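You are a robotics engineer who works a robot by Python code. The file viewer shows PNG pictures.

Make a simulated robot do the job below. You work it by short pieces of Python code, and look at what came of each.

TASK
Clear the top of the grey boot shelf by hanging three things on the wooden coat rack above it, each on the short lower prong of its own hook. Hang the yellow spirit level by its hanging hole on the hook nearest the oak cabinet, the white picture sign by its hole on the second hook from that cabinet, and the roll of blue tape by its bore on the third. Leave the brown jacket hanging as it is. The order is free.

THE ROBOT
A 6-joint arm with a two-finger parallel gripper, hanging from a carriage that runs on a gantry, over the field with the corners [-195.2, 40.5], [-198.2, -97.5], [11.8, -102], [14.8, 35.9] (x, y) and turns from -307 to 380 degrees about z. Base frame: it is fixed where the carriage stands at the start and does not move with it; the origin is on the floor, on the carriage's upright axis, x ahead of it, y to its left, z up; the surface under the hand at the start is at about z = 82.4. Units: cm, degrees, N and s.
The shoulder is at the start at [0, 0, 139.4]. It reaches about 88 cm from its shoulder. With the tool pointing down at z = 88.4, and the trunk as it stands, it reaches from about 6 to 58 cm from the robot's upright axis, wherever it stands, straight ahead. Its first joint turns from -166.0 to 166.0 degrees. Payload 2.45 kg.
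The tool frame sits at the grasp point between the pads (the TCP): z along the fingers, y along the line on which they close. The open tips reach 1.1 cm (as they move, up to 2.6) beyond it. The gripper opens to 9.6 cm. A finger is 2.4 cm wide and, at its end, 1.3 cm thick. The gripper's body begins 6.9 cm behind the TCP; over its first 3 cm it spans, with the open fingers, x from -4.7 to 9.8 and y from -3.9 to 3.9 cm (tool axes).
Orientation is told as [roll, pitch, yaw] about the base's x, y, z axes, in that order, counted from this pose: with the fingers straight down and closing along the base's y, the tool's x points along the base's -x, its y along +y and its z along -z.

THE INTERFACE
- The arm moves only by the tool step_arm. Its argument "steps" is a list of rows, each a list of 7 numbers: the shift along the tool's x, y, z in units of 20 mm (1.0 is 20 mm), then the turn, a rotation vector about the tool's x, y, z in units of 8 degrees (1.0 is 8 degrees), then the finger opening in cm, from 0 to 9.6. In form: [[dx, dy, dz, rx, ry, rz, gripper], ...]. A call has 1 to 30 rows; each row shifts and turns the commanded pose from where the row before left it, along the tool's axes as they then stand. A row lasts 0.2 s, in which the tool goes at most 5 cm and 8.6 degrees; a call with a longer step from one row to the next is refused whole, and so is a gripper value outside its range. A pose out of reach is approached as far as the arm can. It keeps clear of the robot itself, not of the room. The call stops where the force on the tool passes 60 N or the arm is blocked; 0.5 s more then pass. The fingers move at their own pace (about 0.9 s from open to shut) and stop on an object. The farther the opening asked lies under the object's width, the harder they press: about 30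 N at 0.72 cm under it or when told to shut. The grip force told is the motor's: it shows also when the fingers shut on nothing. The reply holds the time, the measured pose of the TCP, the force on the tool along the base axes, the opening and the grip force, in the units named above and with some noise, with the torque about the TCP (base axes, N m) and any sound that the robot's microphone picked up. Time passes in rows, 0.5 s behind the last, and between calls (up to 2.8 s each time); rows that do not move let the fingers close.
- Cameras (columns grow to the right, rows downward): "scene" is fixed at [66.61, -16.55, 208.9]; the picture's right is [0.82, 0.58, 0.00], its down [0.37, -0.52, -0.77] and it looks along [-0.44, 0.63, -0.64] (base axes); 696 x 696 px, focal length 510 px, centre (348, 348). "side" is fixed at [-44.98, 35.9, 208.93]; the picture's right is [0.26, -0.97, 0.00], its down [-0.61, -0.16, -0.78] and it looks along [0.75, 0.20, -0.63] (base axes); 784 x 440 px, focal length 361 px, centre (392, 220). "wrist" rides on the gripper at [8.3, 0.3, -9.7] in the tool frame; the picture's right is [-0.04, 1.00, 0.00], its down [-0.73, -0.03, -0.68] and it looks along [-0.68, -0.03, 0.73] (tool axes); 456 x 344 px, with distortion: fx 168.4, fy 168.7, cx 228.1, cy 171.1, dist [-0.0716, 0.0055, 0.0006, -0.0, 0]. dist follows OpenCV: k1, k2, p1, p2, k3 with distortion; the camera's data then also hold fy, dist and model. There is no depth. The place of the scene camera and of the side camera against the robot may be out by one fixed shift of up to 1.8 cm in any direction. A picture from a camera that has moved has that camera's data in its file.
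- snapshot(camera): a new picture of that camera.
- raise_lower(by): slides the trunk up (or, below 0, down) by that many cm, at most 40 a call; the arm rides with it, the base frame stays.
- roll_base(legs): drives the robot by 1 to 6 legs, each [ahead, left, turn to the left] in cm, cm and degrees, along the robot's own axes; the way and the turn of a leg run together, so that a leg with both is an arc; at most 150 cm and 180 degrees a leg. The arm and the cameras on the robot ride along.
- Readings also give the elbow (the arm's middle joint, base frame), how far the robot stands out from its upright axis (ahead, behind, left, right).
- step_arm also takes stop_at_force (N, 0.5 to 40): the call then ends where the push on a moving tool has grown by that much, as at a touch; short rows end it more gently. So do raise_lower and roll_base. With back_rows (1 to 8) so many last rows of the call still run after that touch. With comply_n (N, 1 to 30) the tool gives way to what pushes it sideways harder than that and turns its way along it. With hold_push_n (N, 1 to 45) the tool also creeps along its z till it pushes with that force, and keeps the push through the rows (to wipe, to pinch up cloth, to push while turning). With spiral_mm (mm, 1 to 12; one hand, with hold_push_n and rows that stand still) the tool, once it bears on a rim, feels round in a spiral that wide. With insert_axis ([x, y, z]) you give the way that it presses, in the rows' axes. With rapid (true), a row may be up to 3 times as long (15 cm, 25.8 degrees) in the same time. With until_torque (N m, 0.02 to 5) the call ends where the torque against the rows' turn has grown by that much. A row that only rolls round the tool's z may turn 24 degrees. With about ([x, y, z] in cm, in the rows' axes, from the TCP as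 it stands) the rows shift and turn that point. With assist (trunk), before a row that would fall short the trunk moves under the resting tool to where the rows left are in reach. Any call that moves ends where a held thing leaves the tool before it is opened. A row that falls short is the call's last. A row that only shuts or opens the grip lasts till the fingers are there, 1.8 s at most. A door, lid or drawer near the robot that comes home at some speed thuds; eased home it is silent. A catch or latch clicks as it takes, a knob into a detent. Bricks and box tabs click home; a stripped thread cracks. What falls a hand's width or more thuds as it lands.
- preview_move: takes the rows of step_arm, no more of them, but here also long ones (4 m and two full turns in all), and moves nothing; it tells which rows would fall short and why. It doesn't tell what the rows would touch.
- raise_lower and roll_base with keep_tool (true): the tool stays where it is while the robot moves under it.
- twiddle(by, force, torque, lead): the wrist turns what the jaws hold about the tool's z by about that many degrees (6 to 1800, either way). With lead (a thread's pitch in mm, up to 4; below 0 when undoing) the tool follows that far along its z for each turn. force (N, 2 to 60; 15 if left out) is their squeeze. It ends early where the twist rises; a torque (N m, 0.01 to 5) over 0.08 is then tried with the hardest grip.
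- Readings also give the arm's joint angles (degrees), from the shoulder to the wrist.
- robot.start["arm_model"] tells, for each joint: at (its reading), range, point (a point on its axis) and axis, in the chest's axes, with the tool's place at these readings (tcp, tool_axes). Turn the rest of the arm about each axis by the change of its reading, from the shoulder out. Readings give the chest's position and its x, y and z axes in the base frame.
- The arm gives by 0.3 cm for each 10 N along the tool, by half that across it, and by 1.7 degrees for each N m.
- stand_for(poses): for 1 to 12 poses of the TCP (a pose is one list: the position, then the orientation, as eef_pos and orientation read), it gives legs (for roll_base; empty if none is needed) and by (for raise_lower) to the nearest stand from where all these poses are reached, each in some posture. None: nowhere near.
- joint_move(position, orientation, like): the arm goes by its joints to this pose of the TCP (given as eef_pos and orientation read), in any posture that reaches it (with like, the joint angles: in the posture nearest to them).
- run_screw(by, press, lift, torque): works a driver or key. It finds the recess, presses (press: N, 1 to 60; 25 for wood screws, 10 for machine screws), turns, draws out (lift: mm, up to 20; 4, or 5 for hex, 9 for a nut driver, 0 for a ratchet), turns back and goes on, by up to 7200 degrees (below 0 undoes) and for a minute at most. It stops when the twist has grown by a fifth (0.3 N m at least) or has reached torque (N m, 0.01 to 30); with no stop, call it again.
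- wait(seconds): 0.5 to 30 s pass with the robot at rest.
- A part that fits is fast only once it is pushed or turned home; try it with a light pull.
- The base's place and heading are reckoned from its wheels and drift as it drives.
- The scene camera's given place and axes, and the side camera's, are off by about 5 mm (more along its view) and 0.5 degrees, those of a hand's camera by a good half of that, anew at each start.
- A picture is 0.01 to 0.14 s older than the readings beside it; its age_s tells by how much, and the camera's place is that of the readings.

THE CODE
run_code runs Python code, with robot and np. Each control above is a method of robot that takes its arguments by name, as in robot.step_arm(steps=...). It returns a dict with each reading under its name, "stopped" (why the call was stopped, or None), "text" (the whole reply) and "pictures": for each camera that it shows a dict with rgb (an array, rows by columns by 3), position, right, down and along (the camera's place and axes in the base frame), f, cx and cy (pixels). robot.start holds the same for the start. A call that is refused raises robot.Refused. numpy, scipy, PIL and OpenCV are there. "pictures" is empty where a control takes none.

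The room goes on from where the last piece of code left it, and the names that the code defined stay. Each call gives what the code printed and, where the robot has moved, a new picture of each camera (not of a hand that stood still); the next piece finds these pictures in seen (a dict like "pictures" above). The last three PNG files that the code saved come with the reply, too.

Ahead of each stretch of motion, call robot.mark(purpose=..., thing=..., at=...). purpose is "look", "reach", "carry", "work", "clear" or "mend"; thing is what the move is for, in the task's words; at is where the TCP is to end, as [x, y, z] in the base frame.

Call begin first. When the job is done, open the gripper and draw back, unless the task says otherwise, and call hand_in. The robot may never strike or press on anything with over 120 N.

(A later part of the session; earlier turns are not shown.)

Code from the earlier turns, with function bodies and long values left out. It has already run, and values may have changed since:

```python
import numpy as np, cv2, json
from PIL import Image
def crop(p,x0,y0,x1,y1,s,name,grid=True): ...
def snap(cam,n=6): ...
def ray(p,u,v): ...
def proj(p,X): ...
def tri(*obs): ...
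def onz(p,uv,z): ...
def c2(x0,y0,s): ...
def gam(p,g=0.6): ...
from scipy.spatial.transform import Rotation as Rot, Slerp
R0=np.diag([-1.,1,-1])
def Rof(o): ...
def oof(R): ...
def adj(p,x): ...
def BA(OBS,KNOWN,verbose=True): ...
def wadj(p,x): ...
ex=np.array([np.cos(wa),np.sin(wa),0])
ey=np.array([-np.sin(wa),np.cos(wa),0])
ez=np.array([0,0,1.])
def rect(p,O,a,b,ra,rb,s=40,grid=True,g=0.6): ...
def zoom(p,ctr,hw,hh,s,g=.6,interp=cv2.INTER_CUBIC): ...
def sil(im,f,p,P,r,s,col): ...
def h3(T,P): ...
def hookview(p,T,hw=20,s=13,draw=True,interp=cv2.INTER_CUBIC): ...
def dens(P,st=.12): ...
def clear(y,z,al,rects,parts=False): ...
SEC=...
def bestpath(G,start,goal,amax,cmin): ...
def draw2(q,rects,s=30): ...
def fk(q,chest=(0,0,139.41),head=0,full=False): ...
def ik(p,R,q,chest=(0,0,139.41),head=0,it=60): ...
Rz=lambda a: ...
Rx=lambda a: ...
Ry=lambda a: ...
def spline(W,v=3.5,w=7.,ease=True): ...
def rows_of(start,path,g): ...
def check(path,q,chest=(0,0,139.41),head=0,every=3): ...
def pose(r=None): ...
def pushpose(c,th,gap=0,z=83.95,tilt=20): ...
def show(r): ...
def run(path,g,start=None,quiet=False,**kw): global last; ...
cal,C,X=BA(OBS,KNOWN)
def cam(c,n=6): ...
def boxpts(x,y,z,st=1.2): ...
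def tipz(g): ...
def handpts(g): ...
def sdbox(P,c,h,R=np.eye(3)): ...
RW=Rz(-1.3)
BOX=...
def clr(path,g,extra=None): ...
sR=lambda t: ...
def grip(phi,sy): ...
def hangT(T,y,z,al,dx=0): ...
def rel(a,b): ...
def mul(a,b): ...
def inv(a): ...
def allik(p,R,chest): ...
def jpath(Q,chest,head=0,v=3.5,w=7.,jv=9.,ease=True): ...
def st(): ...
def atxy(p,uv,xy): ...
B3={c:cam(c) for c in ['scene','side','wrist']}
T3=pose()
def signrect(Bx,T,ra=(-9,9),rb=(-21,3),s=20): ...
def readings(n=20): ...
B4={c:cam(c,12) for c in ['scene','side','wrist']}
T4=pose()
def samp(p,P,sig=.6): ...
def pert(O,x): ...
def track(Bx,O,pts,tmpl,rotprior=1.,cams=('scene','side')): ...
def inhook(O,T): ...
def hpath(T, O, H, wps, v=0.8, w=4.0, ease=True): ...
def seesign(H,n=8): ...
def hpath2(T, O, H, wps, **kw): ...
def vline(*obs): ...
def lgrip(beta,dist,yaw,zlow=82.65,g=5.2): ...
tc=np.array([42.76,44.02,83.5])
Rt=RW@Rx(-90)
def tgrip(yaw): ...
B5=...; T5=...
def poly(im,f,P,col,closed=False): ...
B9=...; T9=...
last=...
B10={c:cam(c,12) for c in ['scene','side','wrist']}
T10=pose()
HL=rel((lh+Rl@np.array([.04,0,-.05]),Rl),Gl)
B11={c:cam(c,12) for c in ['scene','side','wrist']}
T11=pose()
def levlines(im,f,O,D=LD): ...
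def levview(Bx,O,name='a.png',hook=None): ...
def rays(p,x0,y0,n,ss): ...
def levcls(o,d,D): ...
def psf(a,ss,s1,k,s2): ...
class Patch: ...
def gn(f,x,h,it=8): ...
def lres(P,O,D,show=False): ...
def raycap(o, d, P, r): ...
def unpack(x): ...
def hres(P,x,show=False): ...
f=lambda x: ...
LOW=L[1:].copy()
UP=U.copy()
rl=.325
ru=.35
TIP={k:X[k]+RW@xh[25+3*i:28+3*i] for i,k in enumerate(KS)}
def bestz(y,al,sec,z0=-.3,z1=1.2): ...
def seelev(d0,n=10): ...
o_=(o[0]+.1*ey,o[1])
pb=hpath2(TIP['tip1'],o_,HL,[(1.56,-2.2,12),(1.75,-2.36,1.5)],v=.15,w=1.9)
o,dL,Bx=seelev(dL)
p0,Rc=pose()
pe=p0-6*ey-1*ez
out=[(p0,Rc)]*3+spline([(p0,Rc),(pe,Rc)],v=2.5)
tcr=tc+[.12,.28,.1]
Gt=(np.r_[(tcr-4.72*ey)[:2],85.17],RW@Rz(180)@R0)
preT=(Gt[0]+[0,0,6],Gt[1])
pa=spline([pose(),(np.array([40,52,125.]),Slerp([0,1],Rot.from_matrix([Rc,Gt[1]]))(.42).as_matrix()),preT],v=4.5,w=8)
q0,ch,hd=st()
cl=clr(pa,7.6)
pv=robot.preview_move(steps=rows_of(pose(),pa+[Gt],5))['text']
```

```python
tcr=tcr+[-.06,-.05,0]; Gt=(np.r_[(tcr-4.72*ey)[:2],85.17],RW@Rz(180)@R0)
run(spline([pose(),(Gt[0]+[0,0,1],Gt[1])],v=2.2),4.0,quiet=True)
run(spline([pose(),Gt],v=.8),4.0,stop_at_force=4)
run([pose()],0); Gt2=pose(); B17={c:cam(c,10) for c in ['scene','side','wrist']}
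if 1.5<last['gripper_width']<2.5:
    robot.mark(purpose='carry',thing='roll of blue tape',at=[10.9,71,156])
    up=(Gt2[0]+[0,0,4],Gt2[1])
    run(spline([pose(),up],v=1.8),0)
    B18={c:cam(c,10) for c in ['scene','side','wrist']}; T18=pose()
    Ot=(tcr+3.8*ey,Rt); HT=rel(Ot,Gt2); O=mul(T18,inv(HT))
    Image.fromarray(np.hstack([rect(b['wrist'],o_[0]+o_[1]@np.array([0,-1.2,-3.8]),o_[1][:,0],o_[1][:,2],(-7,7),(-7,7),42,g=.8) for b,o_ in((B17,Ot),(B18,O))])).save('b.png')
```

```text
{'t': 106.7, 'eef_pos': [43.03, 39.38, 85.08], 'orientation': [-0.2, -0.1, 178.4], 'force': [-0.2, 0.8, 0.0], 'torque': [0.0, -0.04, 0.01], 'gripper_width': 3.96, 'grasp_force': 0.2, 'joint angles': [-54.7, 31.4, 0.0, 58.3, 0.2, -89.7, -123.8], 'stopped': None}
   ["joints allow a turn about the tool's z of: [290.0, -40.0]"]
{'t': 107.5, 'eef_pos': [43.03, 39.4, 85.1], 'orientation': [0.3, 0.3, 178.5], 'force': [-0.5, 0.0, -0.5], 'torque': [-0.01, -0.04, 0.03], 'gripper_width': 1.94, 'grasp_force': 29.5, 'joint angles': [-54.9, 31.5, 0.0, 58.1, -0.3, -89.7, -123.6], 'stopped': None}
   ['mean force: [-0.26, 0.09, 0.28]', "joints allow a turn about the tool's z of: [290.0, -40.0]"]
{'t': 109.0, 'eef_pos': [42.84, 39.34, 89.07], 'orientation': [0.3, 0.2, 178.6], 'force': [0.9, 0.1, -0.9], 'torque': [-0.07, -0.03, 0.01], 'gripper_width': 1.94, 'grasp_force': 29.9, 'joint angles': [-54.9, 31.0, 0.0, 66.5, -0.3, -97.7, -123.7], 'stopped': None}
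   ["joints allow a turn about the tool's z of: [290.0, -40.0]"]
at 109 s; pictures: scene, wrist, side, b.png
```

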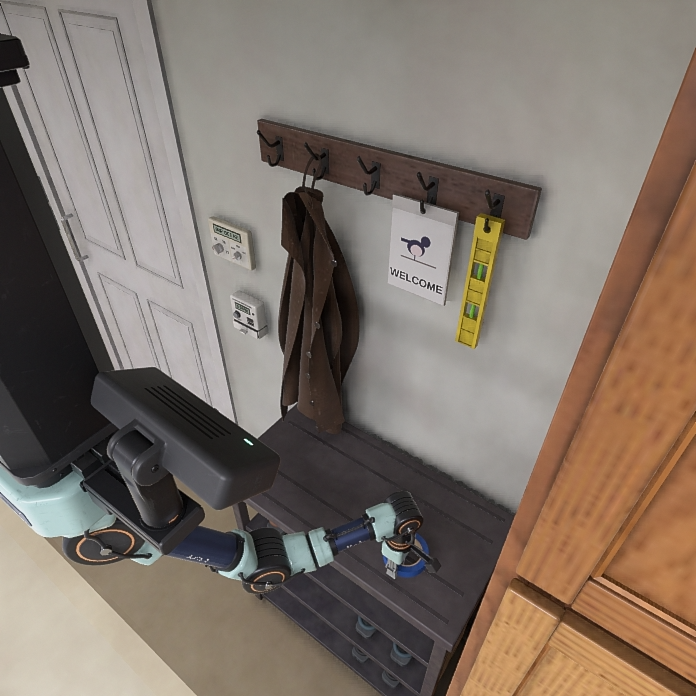

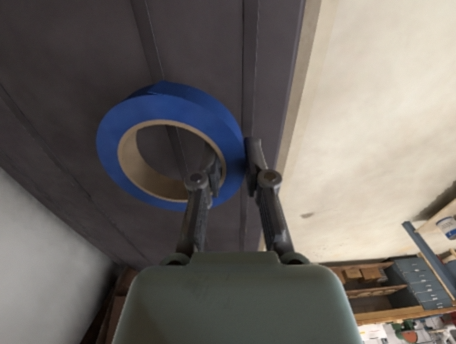

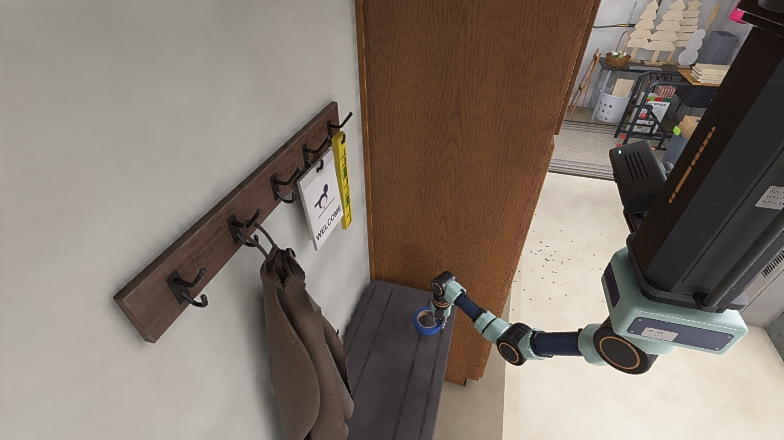

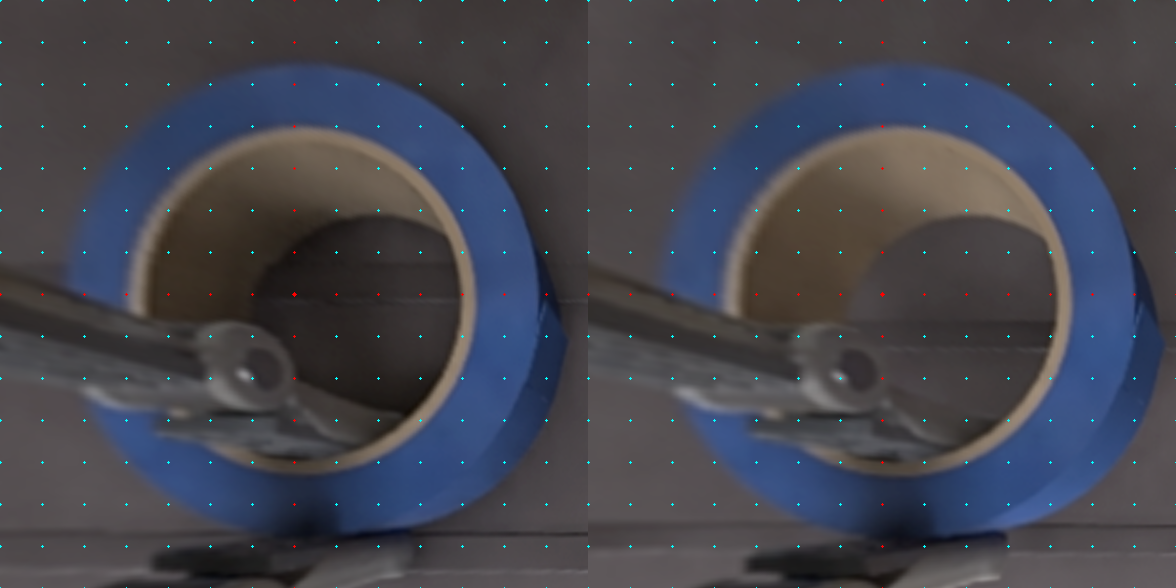

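```python
HT=rel((Ot[0]+Rt@np.array([.2,0,-.14]),Rt),Gt2); BOX.pop('tape',None)
an=np.linspace(0,2*np.pi,30); ringp=np.vstack([np.c_[5.65*np.cos(an),s+0*an,5.65*np.sin(an)-3.8] for s in(-1.2,1.2)]); tapepts=(ringp-HT[0])@HT[1]
def nu(n,u,al):
    a=np.radians(al); return (n*np.cos(a)+u*np.sin(a),-n*np.sin(a)+u*np.cos(a),al)
Tr=TIP['tip3']+[0,.35,.15]
preT=mul(hangT(Tr,*nu(-3.4,.2,26)),HT); p0,Rc=pose(); sl=Slerp([0,1],Rot.from_matrix([Rc,preT[1]]))
pa=spline([(p0,Rc),(np.array([28,48,126.]),sl(.6).as_matrix()),(preT[0]+[1.8,-5,-4],sl(.99).as_matrix()),preT],v=4,w=6)
q0,ch,hd=st(); check(pa,q0,ch,hd,every=4); print(clr(pa,2),clr(pa,2,tapepts))
pv=robot.preview_move(steps=rows_of(pose(),pa,0))['text']; print(pv)
if pv.startswith('every'):
    run(pa+[pa[-1]]*2,0); B19={c:cam(c,16) for c in ['scene','side','wrist']}; T19=pose()
    ims=[hookview(B19[c],TIP['tip3'],hw=26,s=10,draw=False) for c in ['scene','side']]
    Image.fromarray(np.hstack(ims)).save('a.png'); crop(gam(B19['wrist']),60,70,220,200,7,'b.png')
```

```text
0 [42.4 39.6 90.3] [ -55.   30.   71.    0. -100. -123.] err0.00 dq4 elb [ 25.  14. 110.] wr [ 42.  39. 112.]
4 [ 37.4  42.4 103.6] [ -59.   28.   98.    8. -114. -116.] err0.00 dq6 elb [ 23.  14. 110.] wr [ 37.  37. 125.]
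5 [ 36.   43.2 107.2] [ -60.   30.  103.    9. -115. -113.] err0.68 dq5 elb [ 23.  15. 110.] wr [ 36.  36. 128.]
6 [ 34.5  44.1 110.8] [ -61.   31.  108.   11. -115. -110.] err1.88 dq4 elb [ 23.  16. 111.] wr [ 34.  36. 131.]
7 [ 33.1  44.9 114.4] [ -63.   33.  111.   13. -115. -107.] err2.91 dq4 elb [ 23.  17. 112.] wr [ 33.  35. 134.]
8 [ 31.6  45.8 117.9] [ -64.   36.  114.   14. -115. -104.] err3.74 dq3 elb [ 23.  18. 113.] wr [ 31.  35. 137.]
9 [ 30.   46.8 121.5] [ -66.   39.  117.   14. -115. -101.] err4.38 dq3 elb [ 23.  20. 114.] wr [ 30.  34. 140.]
10 [ 28.5  47.7 125. ] [ -68.   42.  118.   15. -115.  -98.] err4.78 dq3 elb [ 23.  22. 115.] wr [ 28.  34. 143.]
11 [ 26.9  48.7 128.5] [ -70.   46.  119.   14. -115.  -96.] err5.00 dq3 elb [ 22.  23. 117.] wr [ 26.  34. 145.]
12 [ 25.2  49.5 132. ] [ -72.   49.  120.   14. -115.  -94.] err5.13 dq4 elb [ 22.  25. 119.] wr [ 25.  34. 148.]
13 [ 23.4  50.3 135.4] [ -75.   53.  120.   12. -115.  -92.] err5.14 dq4 elb [ 21.  26. 121.] wr [ 23.  34. 150.]
14 [ 21.6  51.2 138.9] [ -78.   57.  119.   10. -115.  -91.] err4.96 dq4 elb [ 20.  28. 123.] wr [ 21.  34. 153.]
15 [ 19.9  52.1 142.3] [ -80.   61.  117.    8. -115.  -90.] err4.54 dq4 elb [ 19.  29. 125.] wr [ 19.  34. 155.]
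16 [ 18.1  53.1 145.7] [ -83.   65.  115.    5. -115.  -90.] err3.81 dq4 elb [ 17.  30. 127.] wr [ 18.  34. 158.]
17 [ 16.3  54.2 149. ] [ -86.   69.  111.    3. -115.  -90.] err2.76 dq4 elb [ 15.  31. 130.] wr [ 16.  35. 160.]
18 [ 14.6  55.6 152.3] [ -89.   73.  106.   -0. -115.  -90.] err1.35 dq5 elb [ 14.  32. 133.] wr [ 14.  36. 163.]
20 [ 11.7  59.8 158.3] [ -93.   83.   90.   -4. -109.  -89.] err0.00 dq9 elb [ 11.  33. 139.] wr [ 11.  40. 168.]
22 [ 10.8  62.9 160.5] [ -94.   88.   79.   -5. -103.  -89.] err0.00 dq4 elb [ 11.  32. 142.] wr [ 10.  43. 170.]
max dq 9
{'shelf': (5.3, 0), 'wall': (10.4, 22), 'cab': (14.0, 0), 'jacket': (1.1, 22), 'hooks': (1.4, 22), 'hsign': (6.5, 22), 'hlevel': (20.1, 12)} {'shelf': (5.2, 0), 'wall': (6.7, 22), 'cab': (18.2, 0), 'jacket': (-0.4, 19), 'hooks': (-2.8, 22), 'hsign': (2.6, 22), 'hlevel': (14.3, 11)}
would fall short: row 7, 8, 9, 10, 12 (row 7: joint 5 at its end (1 is at the shoulder); short by 4.1 cm and 3.0 degrees; another posture of the arm reaches the last pose; with assist the robot looks for a place from which the rows are in reach)
at 109 s; pictures: scene, wrist, side
```

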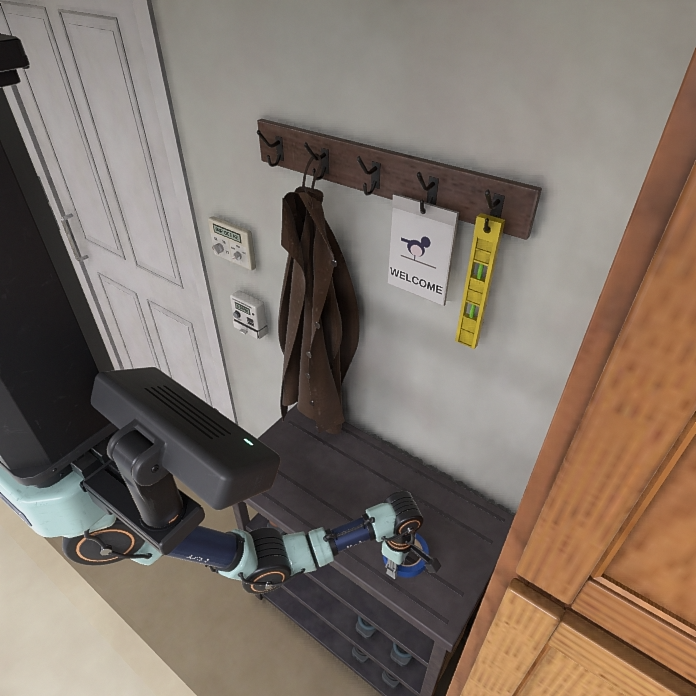

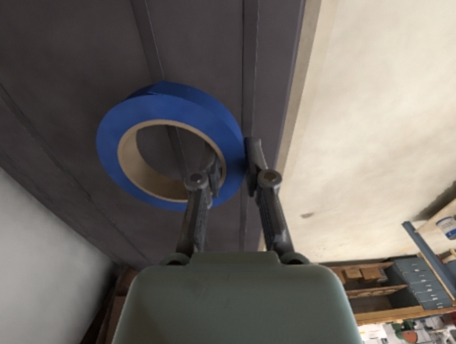

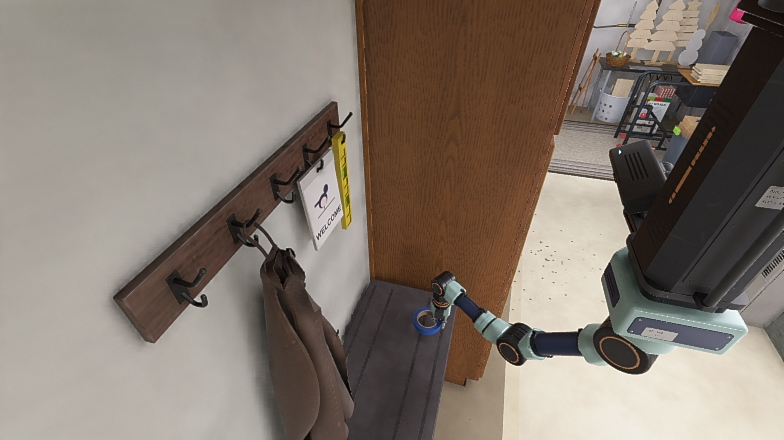

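```python
def ony(p,uv,y):
    o_,d_=ray(p,*uv); return o_+d_*(y-o_[1])/d_[1]
print([ony(C['scene'],uv,y) for uv in[(323,195),(326,220),(346,260),(359,320)] for y in(66,74)])
BOX['jacket']=(np.array([-3,69,114]),np.array([12,8,29]),RW); BOX['jacket2']=(np.array([-3,69,151]),np.array([6.5,8,8]),RW)
q0,_=ik(*pose(),q0,ch,hd); q3,_=ik(*preT,[-94,88,0,79,-5,-103,-89],ch,hd)
q2,e=ik(preT[0]+[4.5,-3,-8],Rx(-2)@preT[1],q3,ch,hd); print(q2,e)
pa=jpath([q0,q2,q3],ch,hd,v=4,w=6); c1,c2_=clr(pa,2),clr(pa,2,tapepts); print(c1,c2_)
pv=robot.preview_move(steps=rows_of(pose(),pa,0))['text']; print(pv)
if pv.startswith('every') and min(c2_[k][0] for k in c2_ if k!='hooks')>1.2:
    run(pa+[pa[-1]]*2,0); B19={c:cam(c,16) for c in ['scene','side','wrist']}; T19=pose()
    ims=[hookview(B19[c],TIP['tip3'],hw=26,s=10,draw=False) for c in ['scene','side']]
    Image.fromarray(np.hstack(ims)).save('a.png'); crop(gam(B19['wrist']),60,70,220,200,7,'b.png')
```

```text
[array([  3.25,  66.  , 162.98]), array([ -3.  ,  74.  , 158.59]), array([  3.87,  66.  , 157.34]), array([ -2.31,  74.  , 152.41]), array([  9.31,  66.  , 149.03]), array([  3.65,  74.  , 143.31]), array([ 13.18,  66.  , 133.62]), array([  7.89,  74.  , 126.42])]
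[ -87.82   74.77    0.     96.27    0.58 -109.34  -90.11] 0.0006745301346763701
{'shelf': (5.1, 0), 'wall': (10.4, 23), 'cab': (13.6, 0), 'jacket': (7.7, 18), 'hooks': (1.4, 23), 'hsign': (6.0, 16), 'hlevel': (10.0, 13), 'jacket2': (5.6, 23)} {'shelf': (5.0, 0), 'wall': (6.5, 14), 'cab': (17.8, 0), 'jacket': (6.0, 17), 'hooks': (-2.8, 23), 'hsign': (0.7, 15), 'hlevel': (3.7, 12), 'jacket2': (3.1, 23)}
every row is in reach
at 109 s; pictures: scene, wrist, side
```

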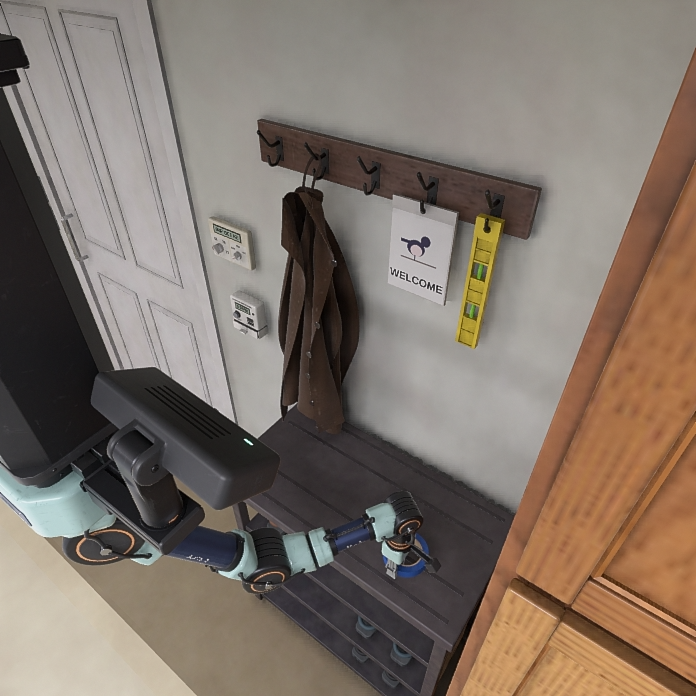

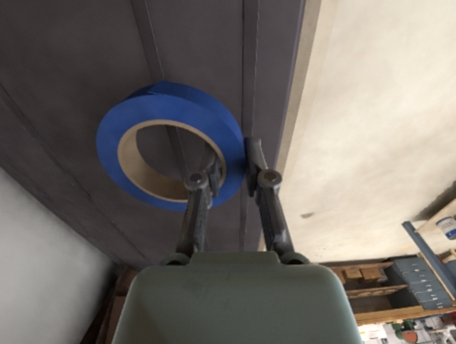

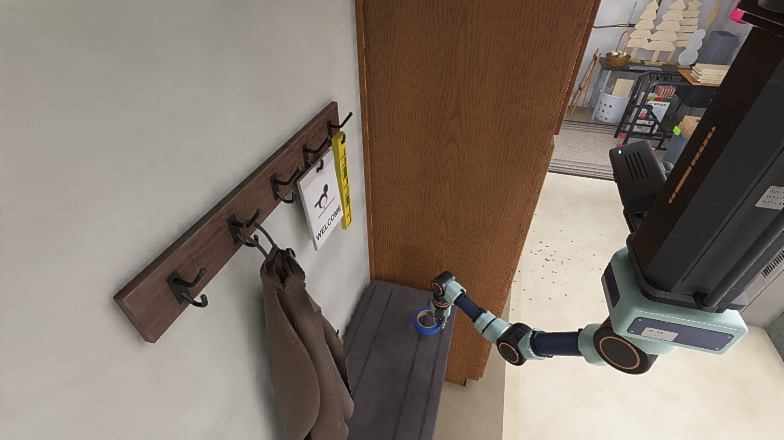

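```python
q1=np.array([-73,48,0,106,1,-111,-103.])
pa=jpath([q0,q1,q2+[-.7,-.5,0,2,0,-2,0],q3],ch,hd,v=4,w=6); c1,c2_=clr(pa,2),clr(pa,2,tapepts); print(c1,c2_)
pv=robot.preview_move(steps=rows_of(pose(),pa,0))['text']; print(pv)
if pv.startswith('every') and min(c2_[k][0] for k in c2_ if k!='hooks')>1.8:
    run(pa+[pa[-1]]*2,0); B19={c:cam(c,16) for c in ['scene','side','wrist']}; T19=pose()
    ims=[hookview(B19[c],TIP['tip3'],hw=26,s=10,draw=False) for c in ['scene','side']]
    Image.fromarray(np.hstack(ims)).save('a.png'); crop(gam(B19['wrist']),60,70,220,200,7,'b.png')
```

```text
{'shelf': (5.2, 0), 'wall': (10.4, 23), 'cab': (13.6, 0), 'jacket': (7.1, 18), 'hooks': (1.4, 23), 'hsign': (6.5, 23), 'hlevel': (12.9, 13), 'jacket2': (5.6, 23)} {'shelf': (5.0, 0), 'wall': (6.7, 23), 'cab': (17.8, 0), 'jacket': (5.5, 17), 'hooks': (-2.8, 23), 'hsign': (2.6, 23), 'hlevel': (7.5, 12), 'jacket2': (2.7, 21)}
every row is in reach
{'t': 114.3, 'eef_pos': [11.07, 62.68, 160.79], 'orientation': [-64.1, -0.5, 178.6], 'force': [-0.4, 0.0, -1.0], 'torque': [0.02, -0.03, -0.04], 'gripper_width': 1.94, 'grasp_force': 30.2, 'joint angles': [-92.9, 87.7, 0.0, 79.7, -3.8, -103.3, -88.6], 'stopped': None}
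   ['mean force: [0.1, 0.08, -1.13]', "joints allow a turn about the tool's z of: [260.0, -80.0]"]
at 114 s; pictures: scene, wrist, side, a.png, b.png
```

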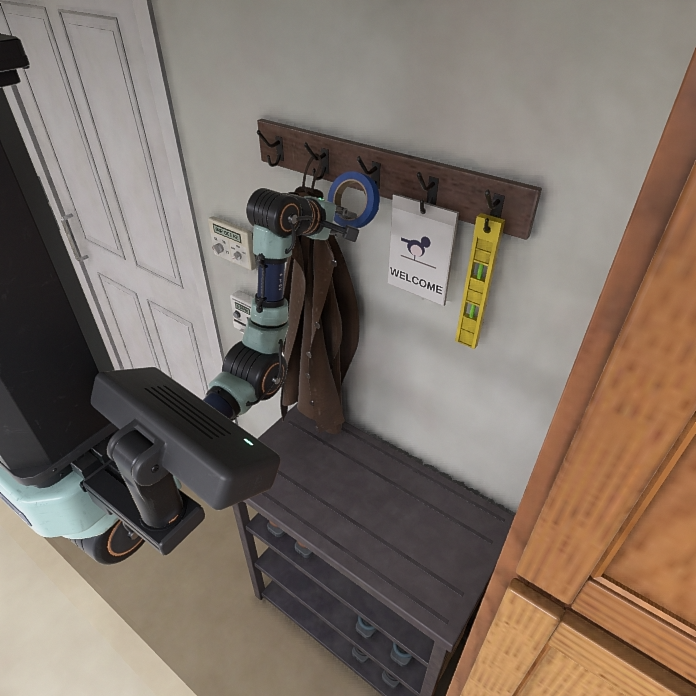

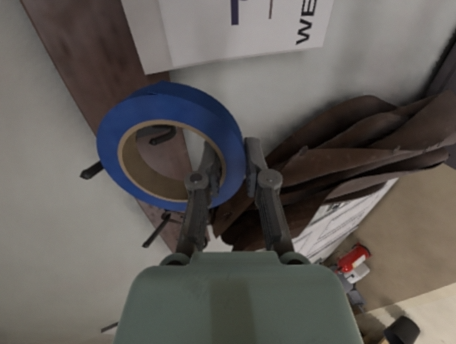

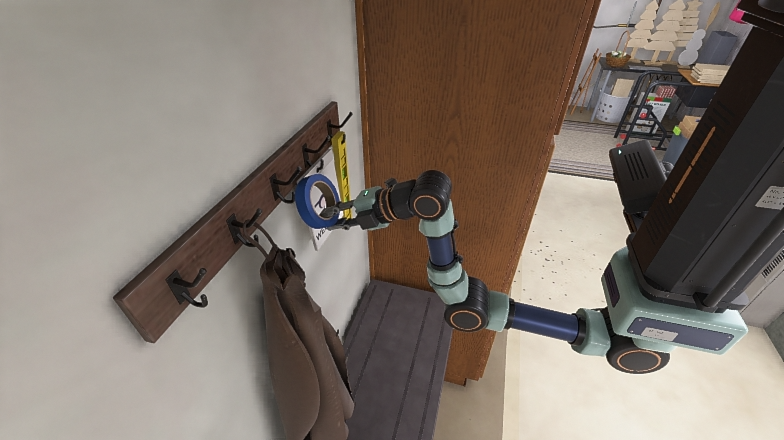

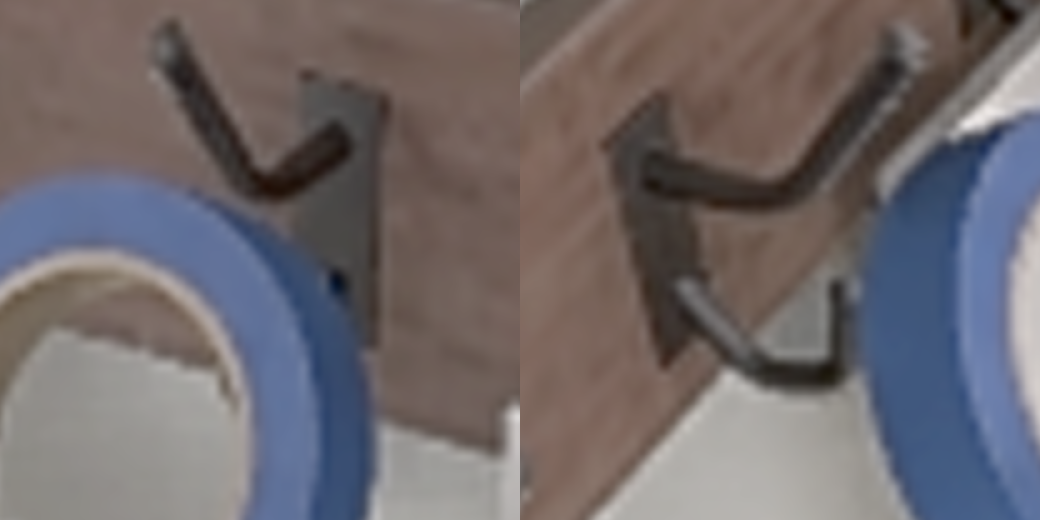

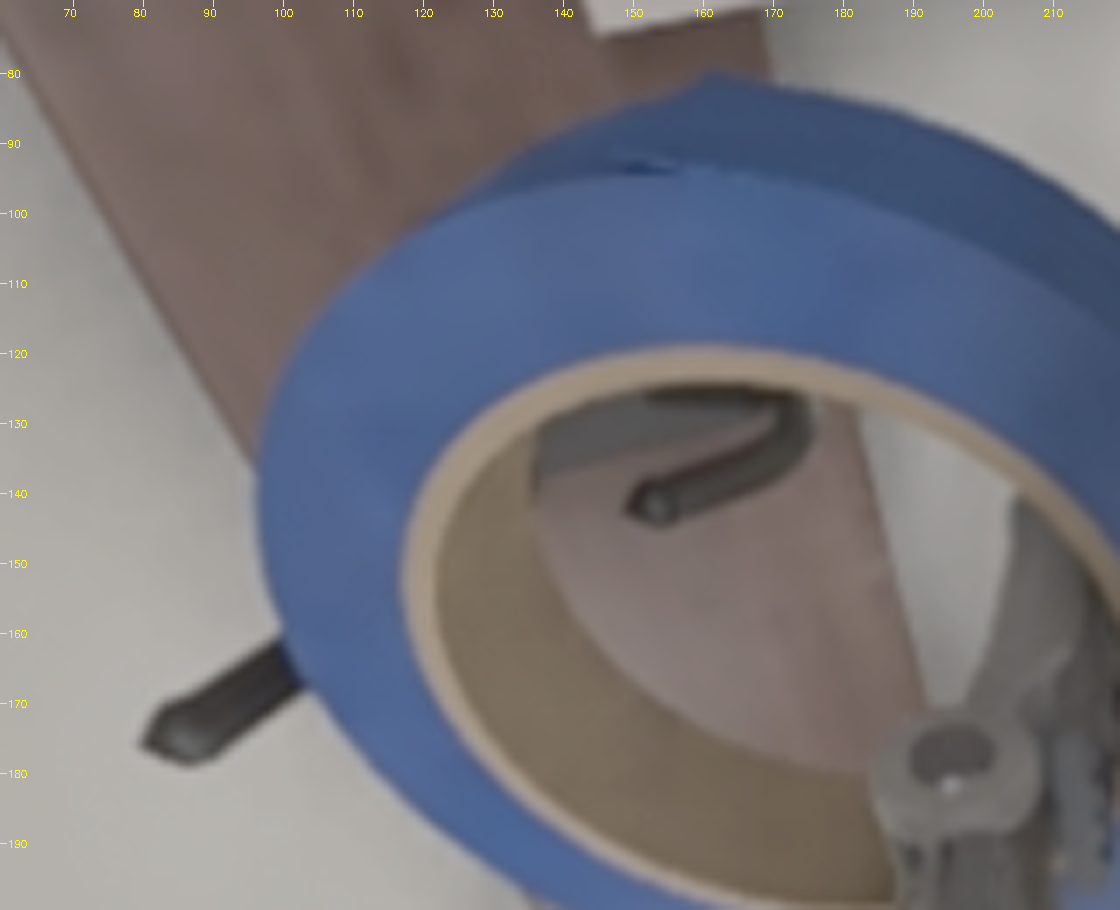

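```python
TD=dict(ri=3.8,ro=5.65,t=2.4,rc=4.12)
def tapecls(o,d,D):
    o=o+[0,0,3.8]; t1=(-D['t']/2-o[1])/d[...,1]; t2=(D['t']/2-o[1])/d[...,1]
    P=o+t1[...,None]*d; Q=o+t2[...,None]*d; r1=np.hypot(P[...,0],P[...,2]); r2=np.hypot(Q[...,0],Q[...,2])
    e=(Q-P)[...,[0,2]]; p2=P[...,[0,2]]; s=np.clip(-(p2*e).sum(-1)/((e*e).sum(-1)+1e-9),0,1); rm=np.linalg.norm(p2+s[...,None]*e,axis=-1)
    c=np.zeros(r1.shape,int); c[(r1>=D['ro'])&(rm<D['ro'])]=3; c[r1<D['ro']]=1; c[r1<D['rc']]=2; c[r1<D['ri']]=4; c[(r1<D['ri'])&(r2<D['ri'])]=0
    return c
def tres(P,O,D,show=False): return P.res(tapecls(O[1].T@(P.p['position']-O[0]),P.d@O[1],D),5,show)
def tpatches(Bx,Or,d0,T):
    hk=[h3(TIP['tip3'],dens(LOW[:3])),h3(TIP['tip3'],dens(UP))]; Ps=[]
    for c in ['scene','side']:
        P=Patch(c,Bx[c],B18[c],Or[0]+d0-2*Or[1][:,2],6.6,ss=4,hook=hk); yy,xx=np.mgrid[:P.n,:P.n]
        for q in proj(Bx[c],T[0]+d0+handpts(2)@T[1].T): P.m&=np.hypot(xx+P.x0-q[0],yy+P.y0-q[1])>4.5
        Ps.append(P)
    return Ps
def ringlines(im,f,O,D):
    an=np.linspace(0,2*np.pi,90)
    for n_,col in((-D['t']/2,(255,0,0)),(D['t']/2,(255,255,0))):
        for r in(D['ri'],D['ro']): poly(im,f,O[0]+np.c_[r*np.cos(an),n_+0*an,r*np.sin(an)-3.8]@O[1].T,col)
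Or=mul(T19,inv(HT)); Ps=tpatches(B19,Or,np.array([0,-.35,-.15]),T19)
def f(x): return np.concatenate([tres(P,pert(Or,np.r_[x[:3],x[3]*5,0,x[4]*5]),dict(zip(['ri','ro','t','rc'],x[5:]))) for P in Ps])
x,e=gn(f,[0,-.35,-.15,0,0,3.8,5.65,2.4,4.12],.04,7); print(x,e)
o=pert(Or,np.r_[x[:3],x[3]*5,0,x[4]*5]); print(inhook(o,TIP['tip3']),'tip in ring',o[1].T@(TIP['tip3']-o[0]))
Image.fromarray(np.vstack([cv2.resize(tres(P,o,dict(zip(['ri','ro','t','rc'],x[5:])),True),(1000,500),interpolation=cv2.INTER_CUBIC) for P in Ps])).save('a.png')
# wrist: camera fixed in tool frame
def wcam(p,T):
    q=dict(p); q['position']=T[0]+T[1]@WC[0]
    for i,k in enumerate(['right','down','along']): q[k]=T[1]@WC[1][:,i]
    return q
rs=[rel(T,(b['wrist']['position'],np.c_[b['wrist']['right'],b['wrist']['down'],b['wrist']['along']])) for b,T in[(B3,T3),(B4,T4),(B5,T5),(B10,T10),(B11,T11),(B18,T18),(B19,T19),(B17,Gt2),(B9,T9)]]
WC=(np.mean([r[0] for r in rs],0),Rot.from_matrix([r[1] for r in rs]).mean().as_matrix()); print(WC[0],np.std([r[0] for r in rs],0))
w=wcam(B19['wrist'],T19); im,f_,_=zoom(w,(160,145),90,72,6); ringlines(im,f_,Or,TD)
Tt=TIP['tip3']+Or[0]-o[0]; sil(im,f_,w,h3(Tt,LOW),rl,6,(0,255,0)); sil(im,f_,w,h3(Tt,UP),ru,6,(0,255,255)); Image.fromarray(im).save('b.png')
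```

```text
[ 0.37 -0.64 -0.29  0.07 -0.06  3.79  5.56  2.44  4.11] 4.465551648254937
[ 0.69 -3.55  1.89 25.27  0.3   0.13] tip in ring [-0.68  4.01 -0.19]
[ 8.42 -0.06 -9.54] [0.1  0.06 0.1 ]
at 114 s; pictures: a.png, b.png
```

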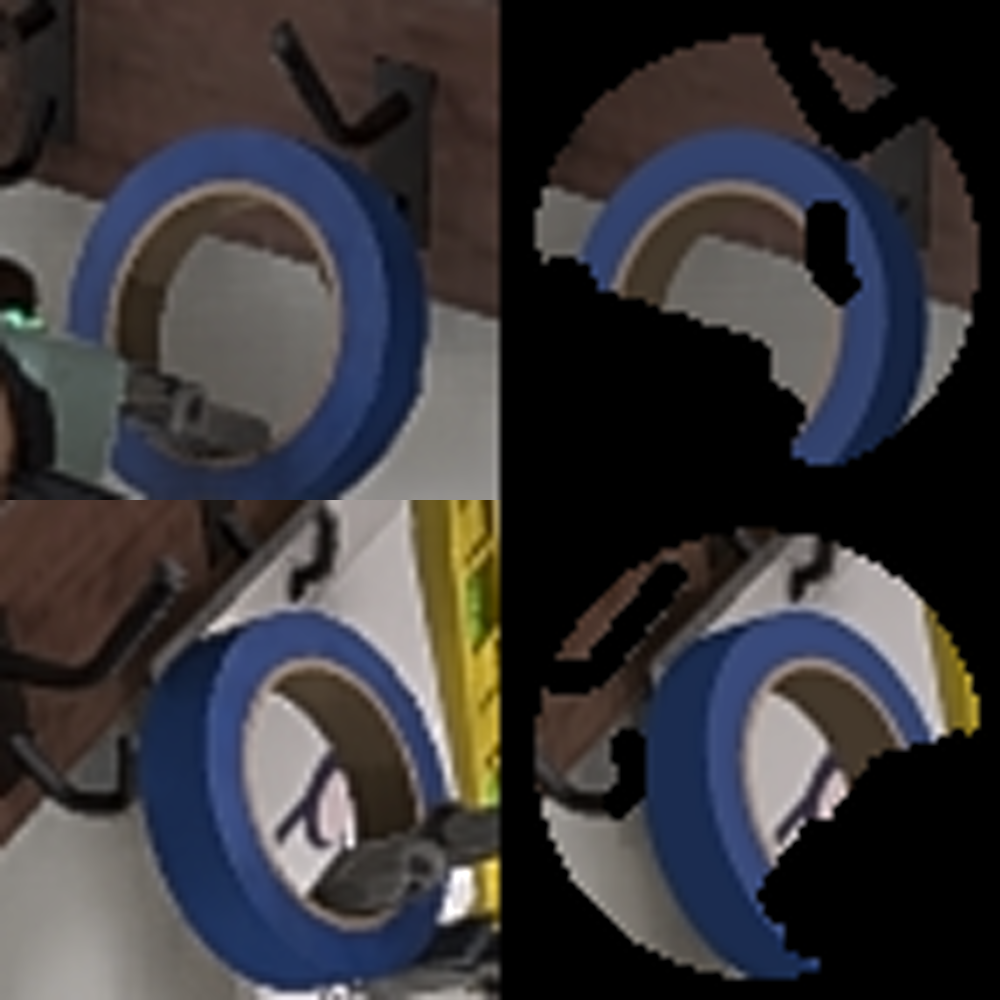

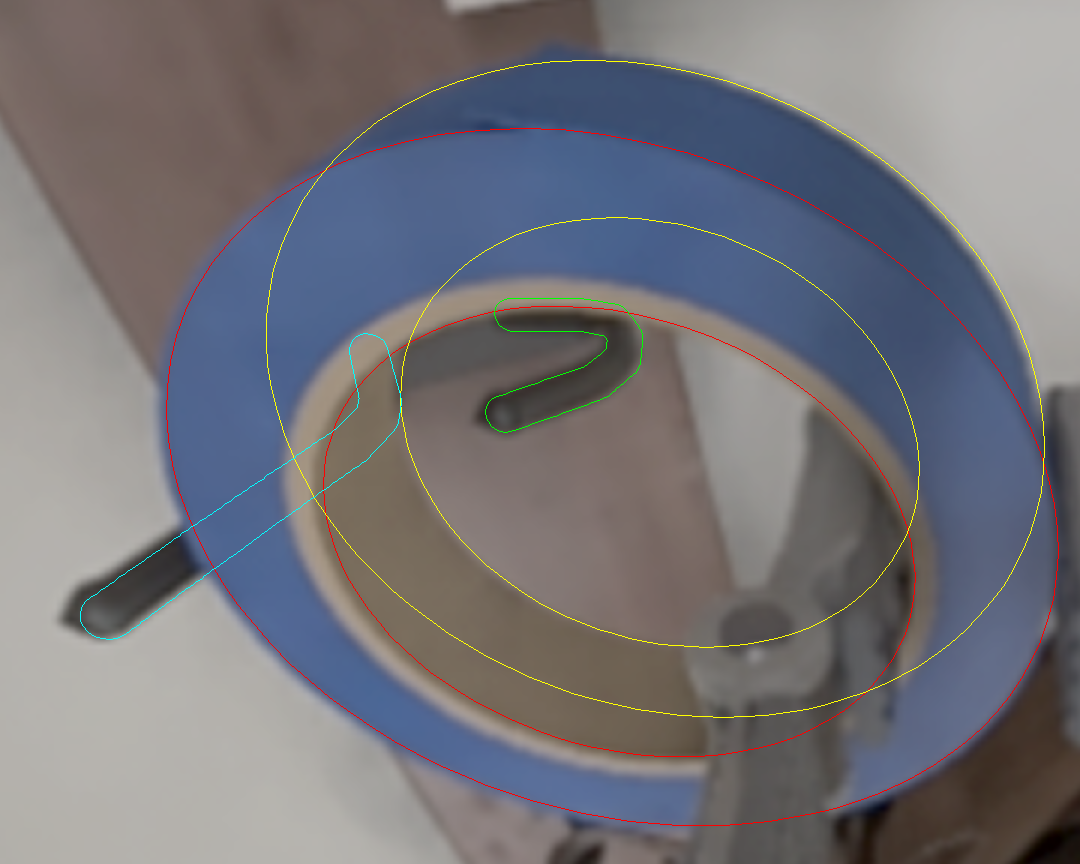

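```python
TD2=dict(zip(['ri','ro','t','rc'],x[5:])); dT=x[:3].copy(); SEC['tape']=[(0,1.8,2.42),(-9.4,-7.6,2.42)]
def seetape(d0,n=12):
    Bx={c:cam(c,n) for c in ['scene','side','wrist']}; T=pose(); Or=mul(T,inv(HT)); Ps=tpatches(Bx,Or,d0,T)
    x,e=gn(lambda x:np.concatenate([tres(P,pert(Or,np.r_[x[:3],x[3]*5,0,x[4]*5]),TD2) for P in Ps]),np.r_[d0,0,0],.04,7)
    o=pert(Or,np.r_[x[:3],x[3]*5,0,x[4]*5]); h=inhook(o,TIP['tip3'])
    print('d',x[:3],x[3:]*5,round(e,1),'in hook',h,'tip in ring',o[1].T@(TIP['tip3']-o[0]),'clear',np.array(clear(*h[1:4],SEC['tape'],True)))
    w=wcam(Bx['wrist'],T); im,f_,_=zoom(w,(135,150),52,40,10); Tt=TIP['tip3']+Or[0]-o[0]; sil(im,f_,w,h3(Tt,LOW),rl,6,(0,255,0)); sil(im,f_,w,h3(Tt,UP),ru,6,(0,255,255))
    a=B19['wrist']['rgb'][112:124,135:185].astype(np.float32); b=Bx['wrist']['rgb'][104:132,127:193].astype(np.float32); z=lambda m:cv2.resize(m,None,fx=8,fy=8,interpolation=cv2.INTER_CUBIC)
    print('ring shift in wrist px',np.array(cv2.minMaxLoc(cv2.matchTemplate(z(b),z(a),cv2.TM_CCOEFF_NORMED))[3])/8-8)
    Image.fromarray(np.vstack([np.hstack([hookview(Bx[c],TIP['tip3'],hw=26,s=10,draw=False) for c in ['scene','side']])[60:460],im[60:740]])).save('a.png')
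    return o,x[:3],Bx
pb=hpath2(TIP['tip3'],o,HT,[nu(-2.1,.38,26)],v=.6,w=2)
run(pb+[pb[-1]]*2,0,stop_at_force=2.5)
o,dT,Bx=seetape(dT)
```

```text
{'t': 116.0, 'eef_pos': [10.39, 64.56, 160.15], 'orientation': [-63.2, 0.1, 178.1], 'force': [-0.4, 0.0, -1.0], 'torque': [-0.02, 0.01, -0.02], 'gripper_width': 1.94, 'grasp_force': 30.5, 'joint angles': [-93.8, 88.7, 0.0, 74.3, -5.3, -99.9, -88.4], 'stopped': None}
   ['mean force: [0.26, 0.2, -0.72]', "joints allow a turn about the tool's z of: [260.0, -80.0]"]
d [ 0.44 -0.61 -0.25] [ 0.25 -0.23] 5.0 in hook [ 0.01 -1.54  1.2  26.25 -0.02 -0.52] tip in ring [-0.03  1.91 -0.4 ] clear [0.48 0.01 3.71]
ring shift in wrist px [0. 0.]
at 116 s; pictures: scene, wrist, side, a.png
```

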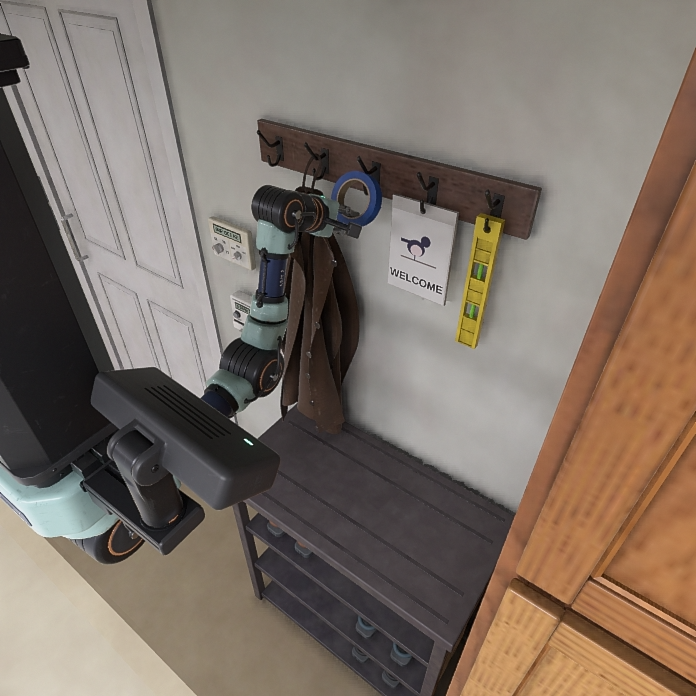

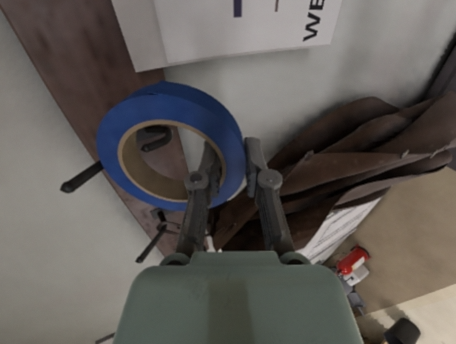

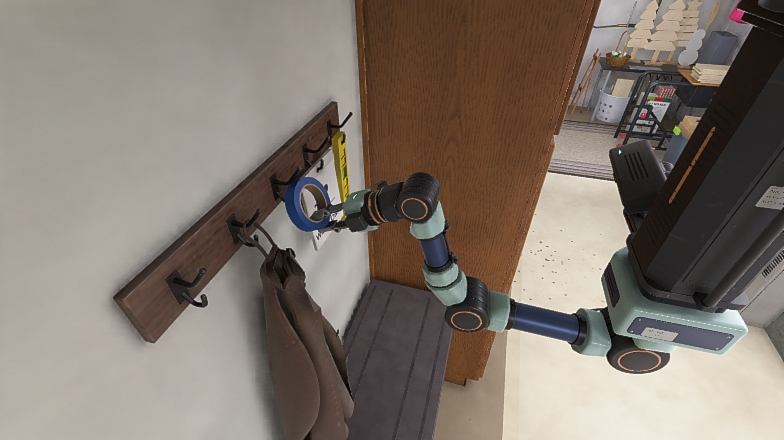

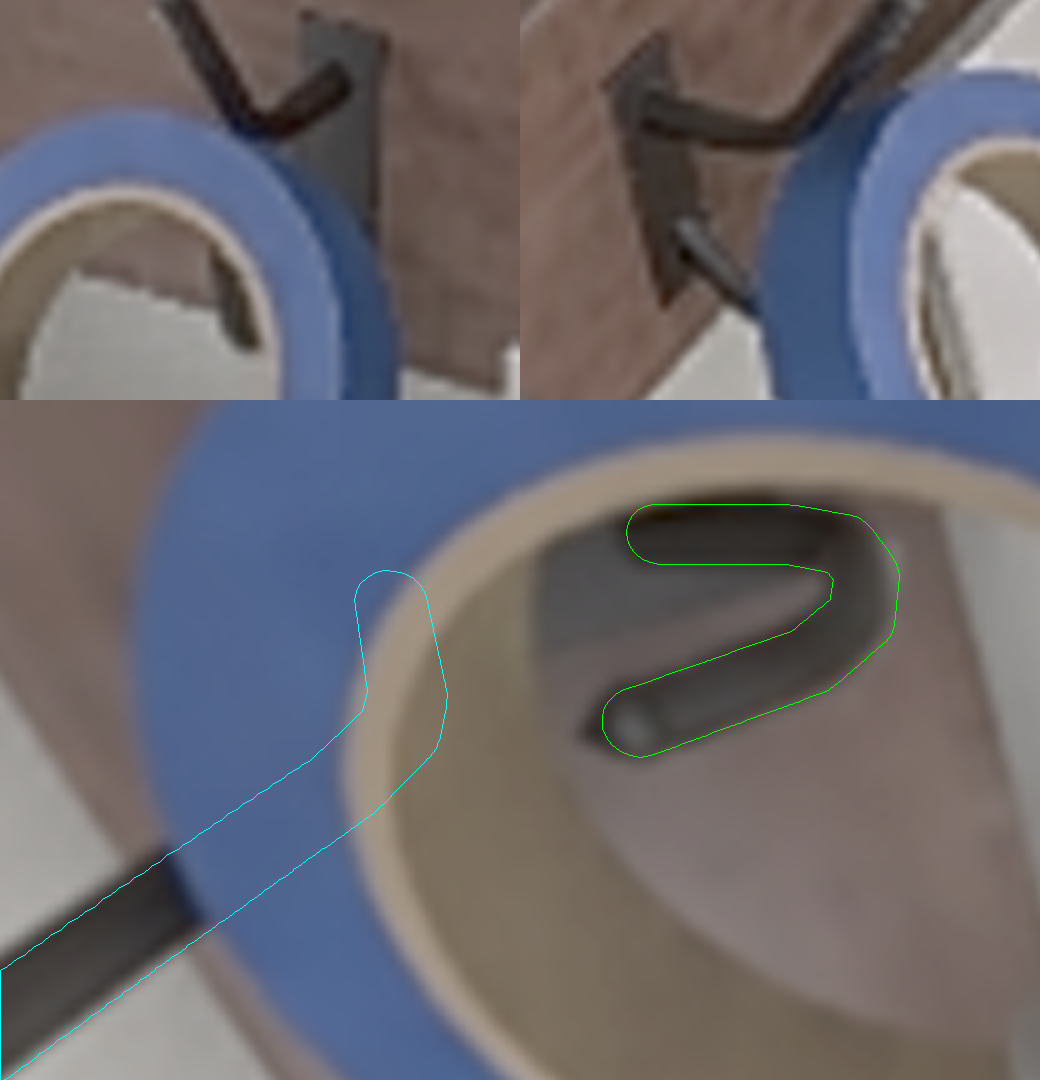

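```python
def ringforce():
    R=mul(pose(),inv(HT))[1]; F=R.T@(np.array(last.get('mean force',last['force']))+[0,0,.95]); M=R.T@(np.array(last['torque'])+[.03,0,0])
    print('F(x,n,u)',F,'M',M,'Fn from torque',round(-M[0]/.094,1))
pb=hpath2(TIP['tip3'],o,HT,[nu(-.7,.37,26.5)],v=.15,w=2)
run(pb+[pb[-1]]*2,0,stop_at_force=3); ringforce()
o,dT,Bx=seetape(dT)
```

```text
{'t': 118.1, 'eef_pos': [10.55, 64.98, 159.76], 'orientation': [-63.1, 0.1, 178.0], 'force': [0.9, 0.0, -0.4], 'torque': [-0.02, 0.01, 0.04], 'gripper_width': 1.94, 'grasp_force': 29.7, 'joint angles': [-93.7, 88.5, 0.0, 73.3, -5.2, -98.8, -88.3], 'stopped': "stopped in row 8: the force on the tool changed by as much as was asked; the commanded pose now lies on the row's line, as far along as the tool got"}
   ["joints allow a turn about the tool's z of: [260.0, -80.0]", "stopped in row 8: the force on the tool changed by as much as was asked; the commanded pose now lies on the row's line, as far along as the tool got"]
F(x,n,u) [ 0.9  -0.22  0.5 ] M [ 0.01 -0.01  0.04] Fn from torque -0.1
d [ 0.34 -0.45 -0.25] [ 0.2  -0.12] 5.4 in hook [ 0.08 -0.95  0.8  26.4   0.02 -0.49] tip in ring [-0.09  1.2  -0.29] clear [-0.03  0.01  3.11]
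ring shift in wrist px [-0.12  0.  ]
at 118 s; pictures: scene, wrist, side, a.png
```

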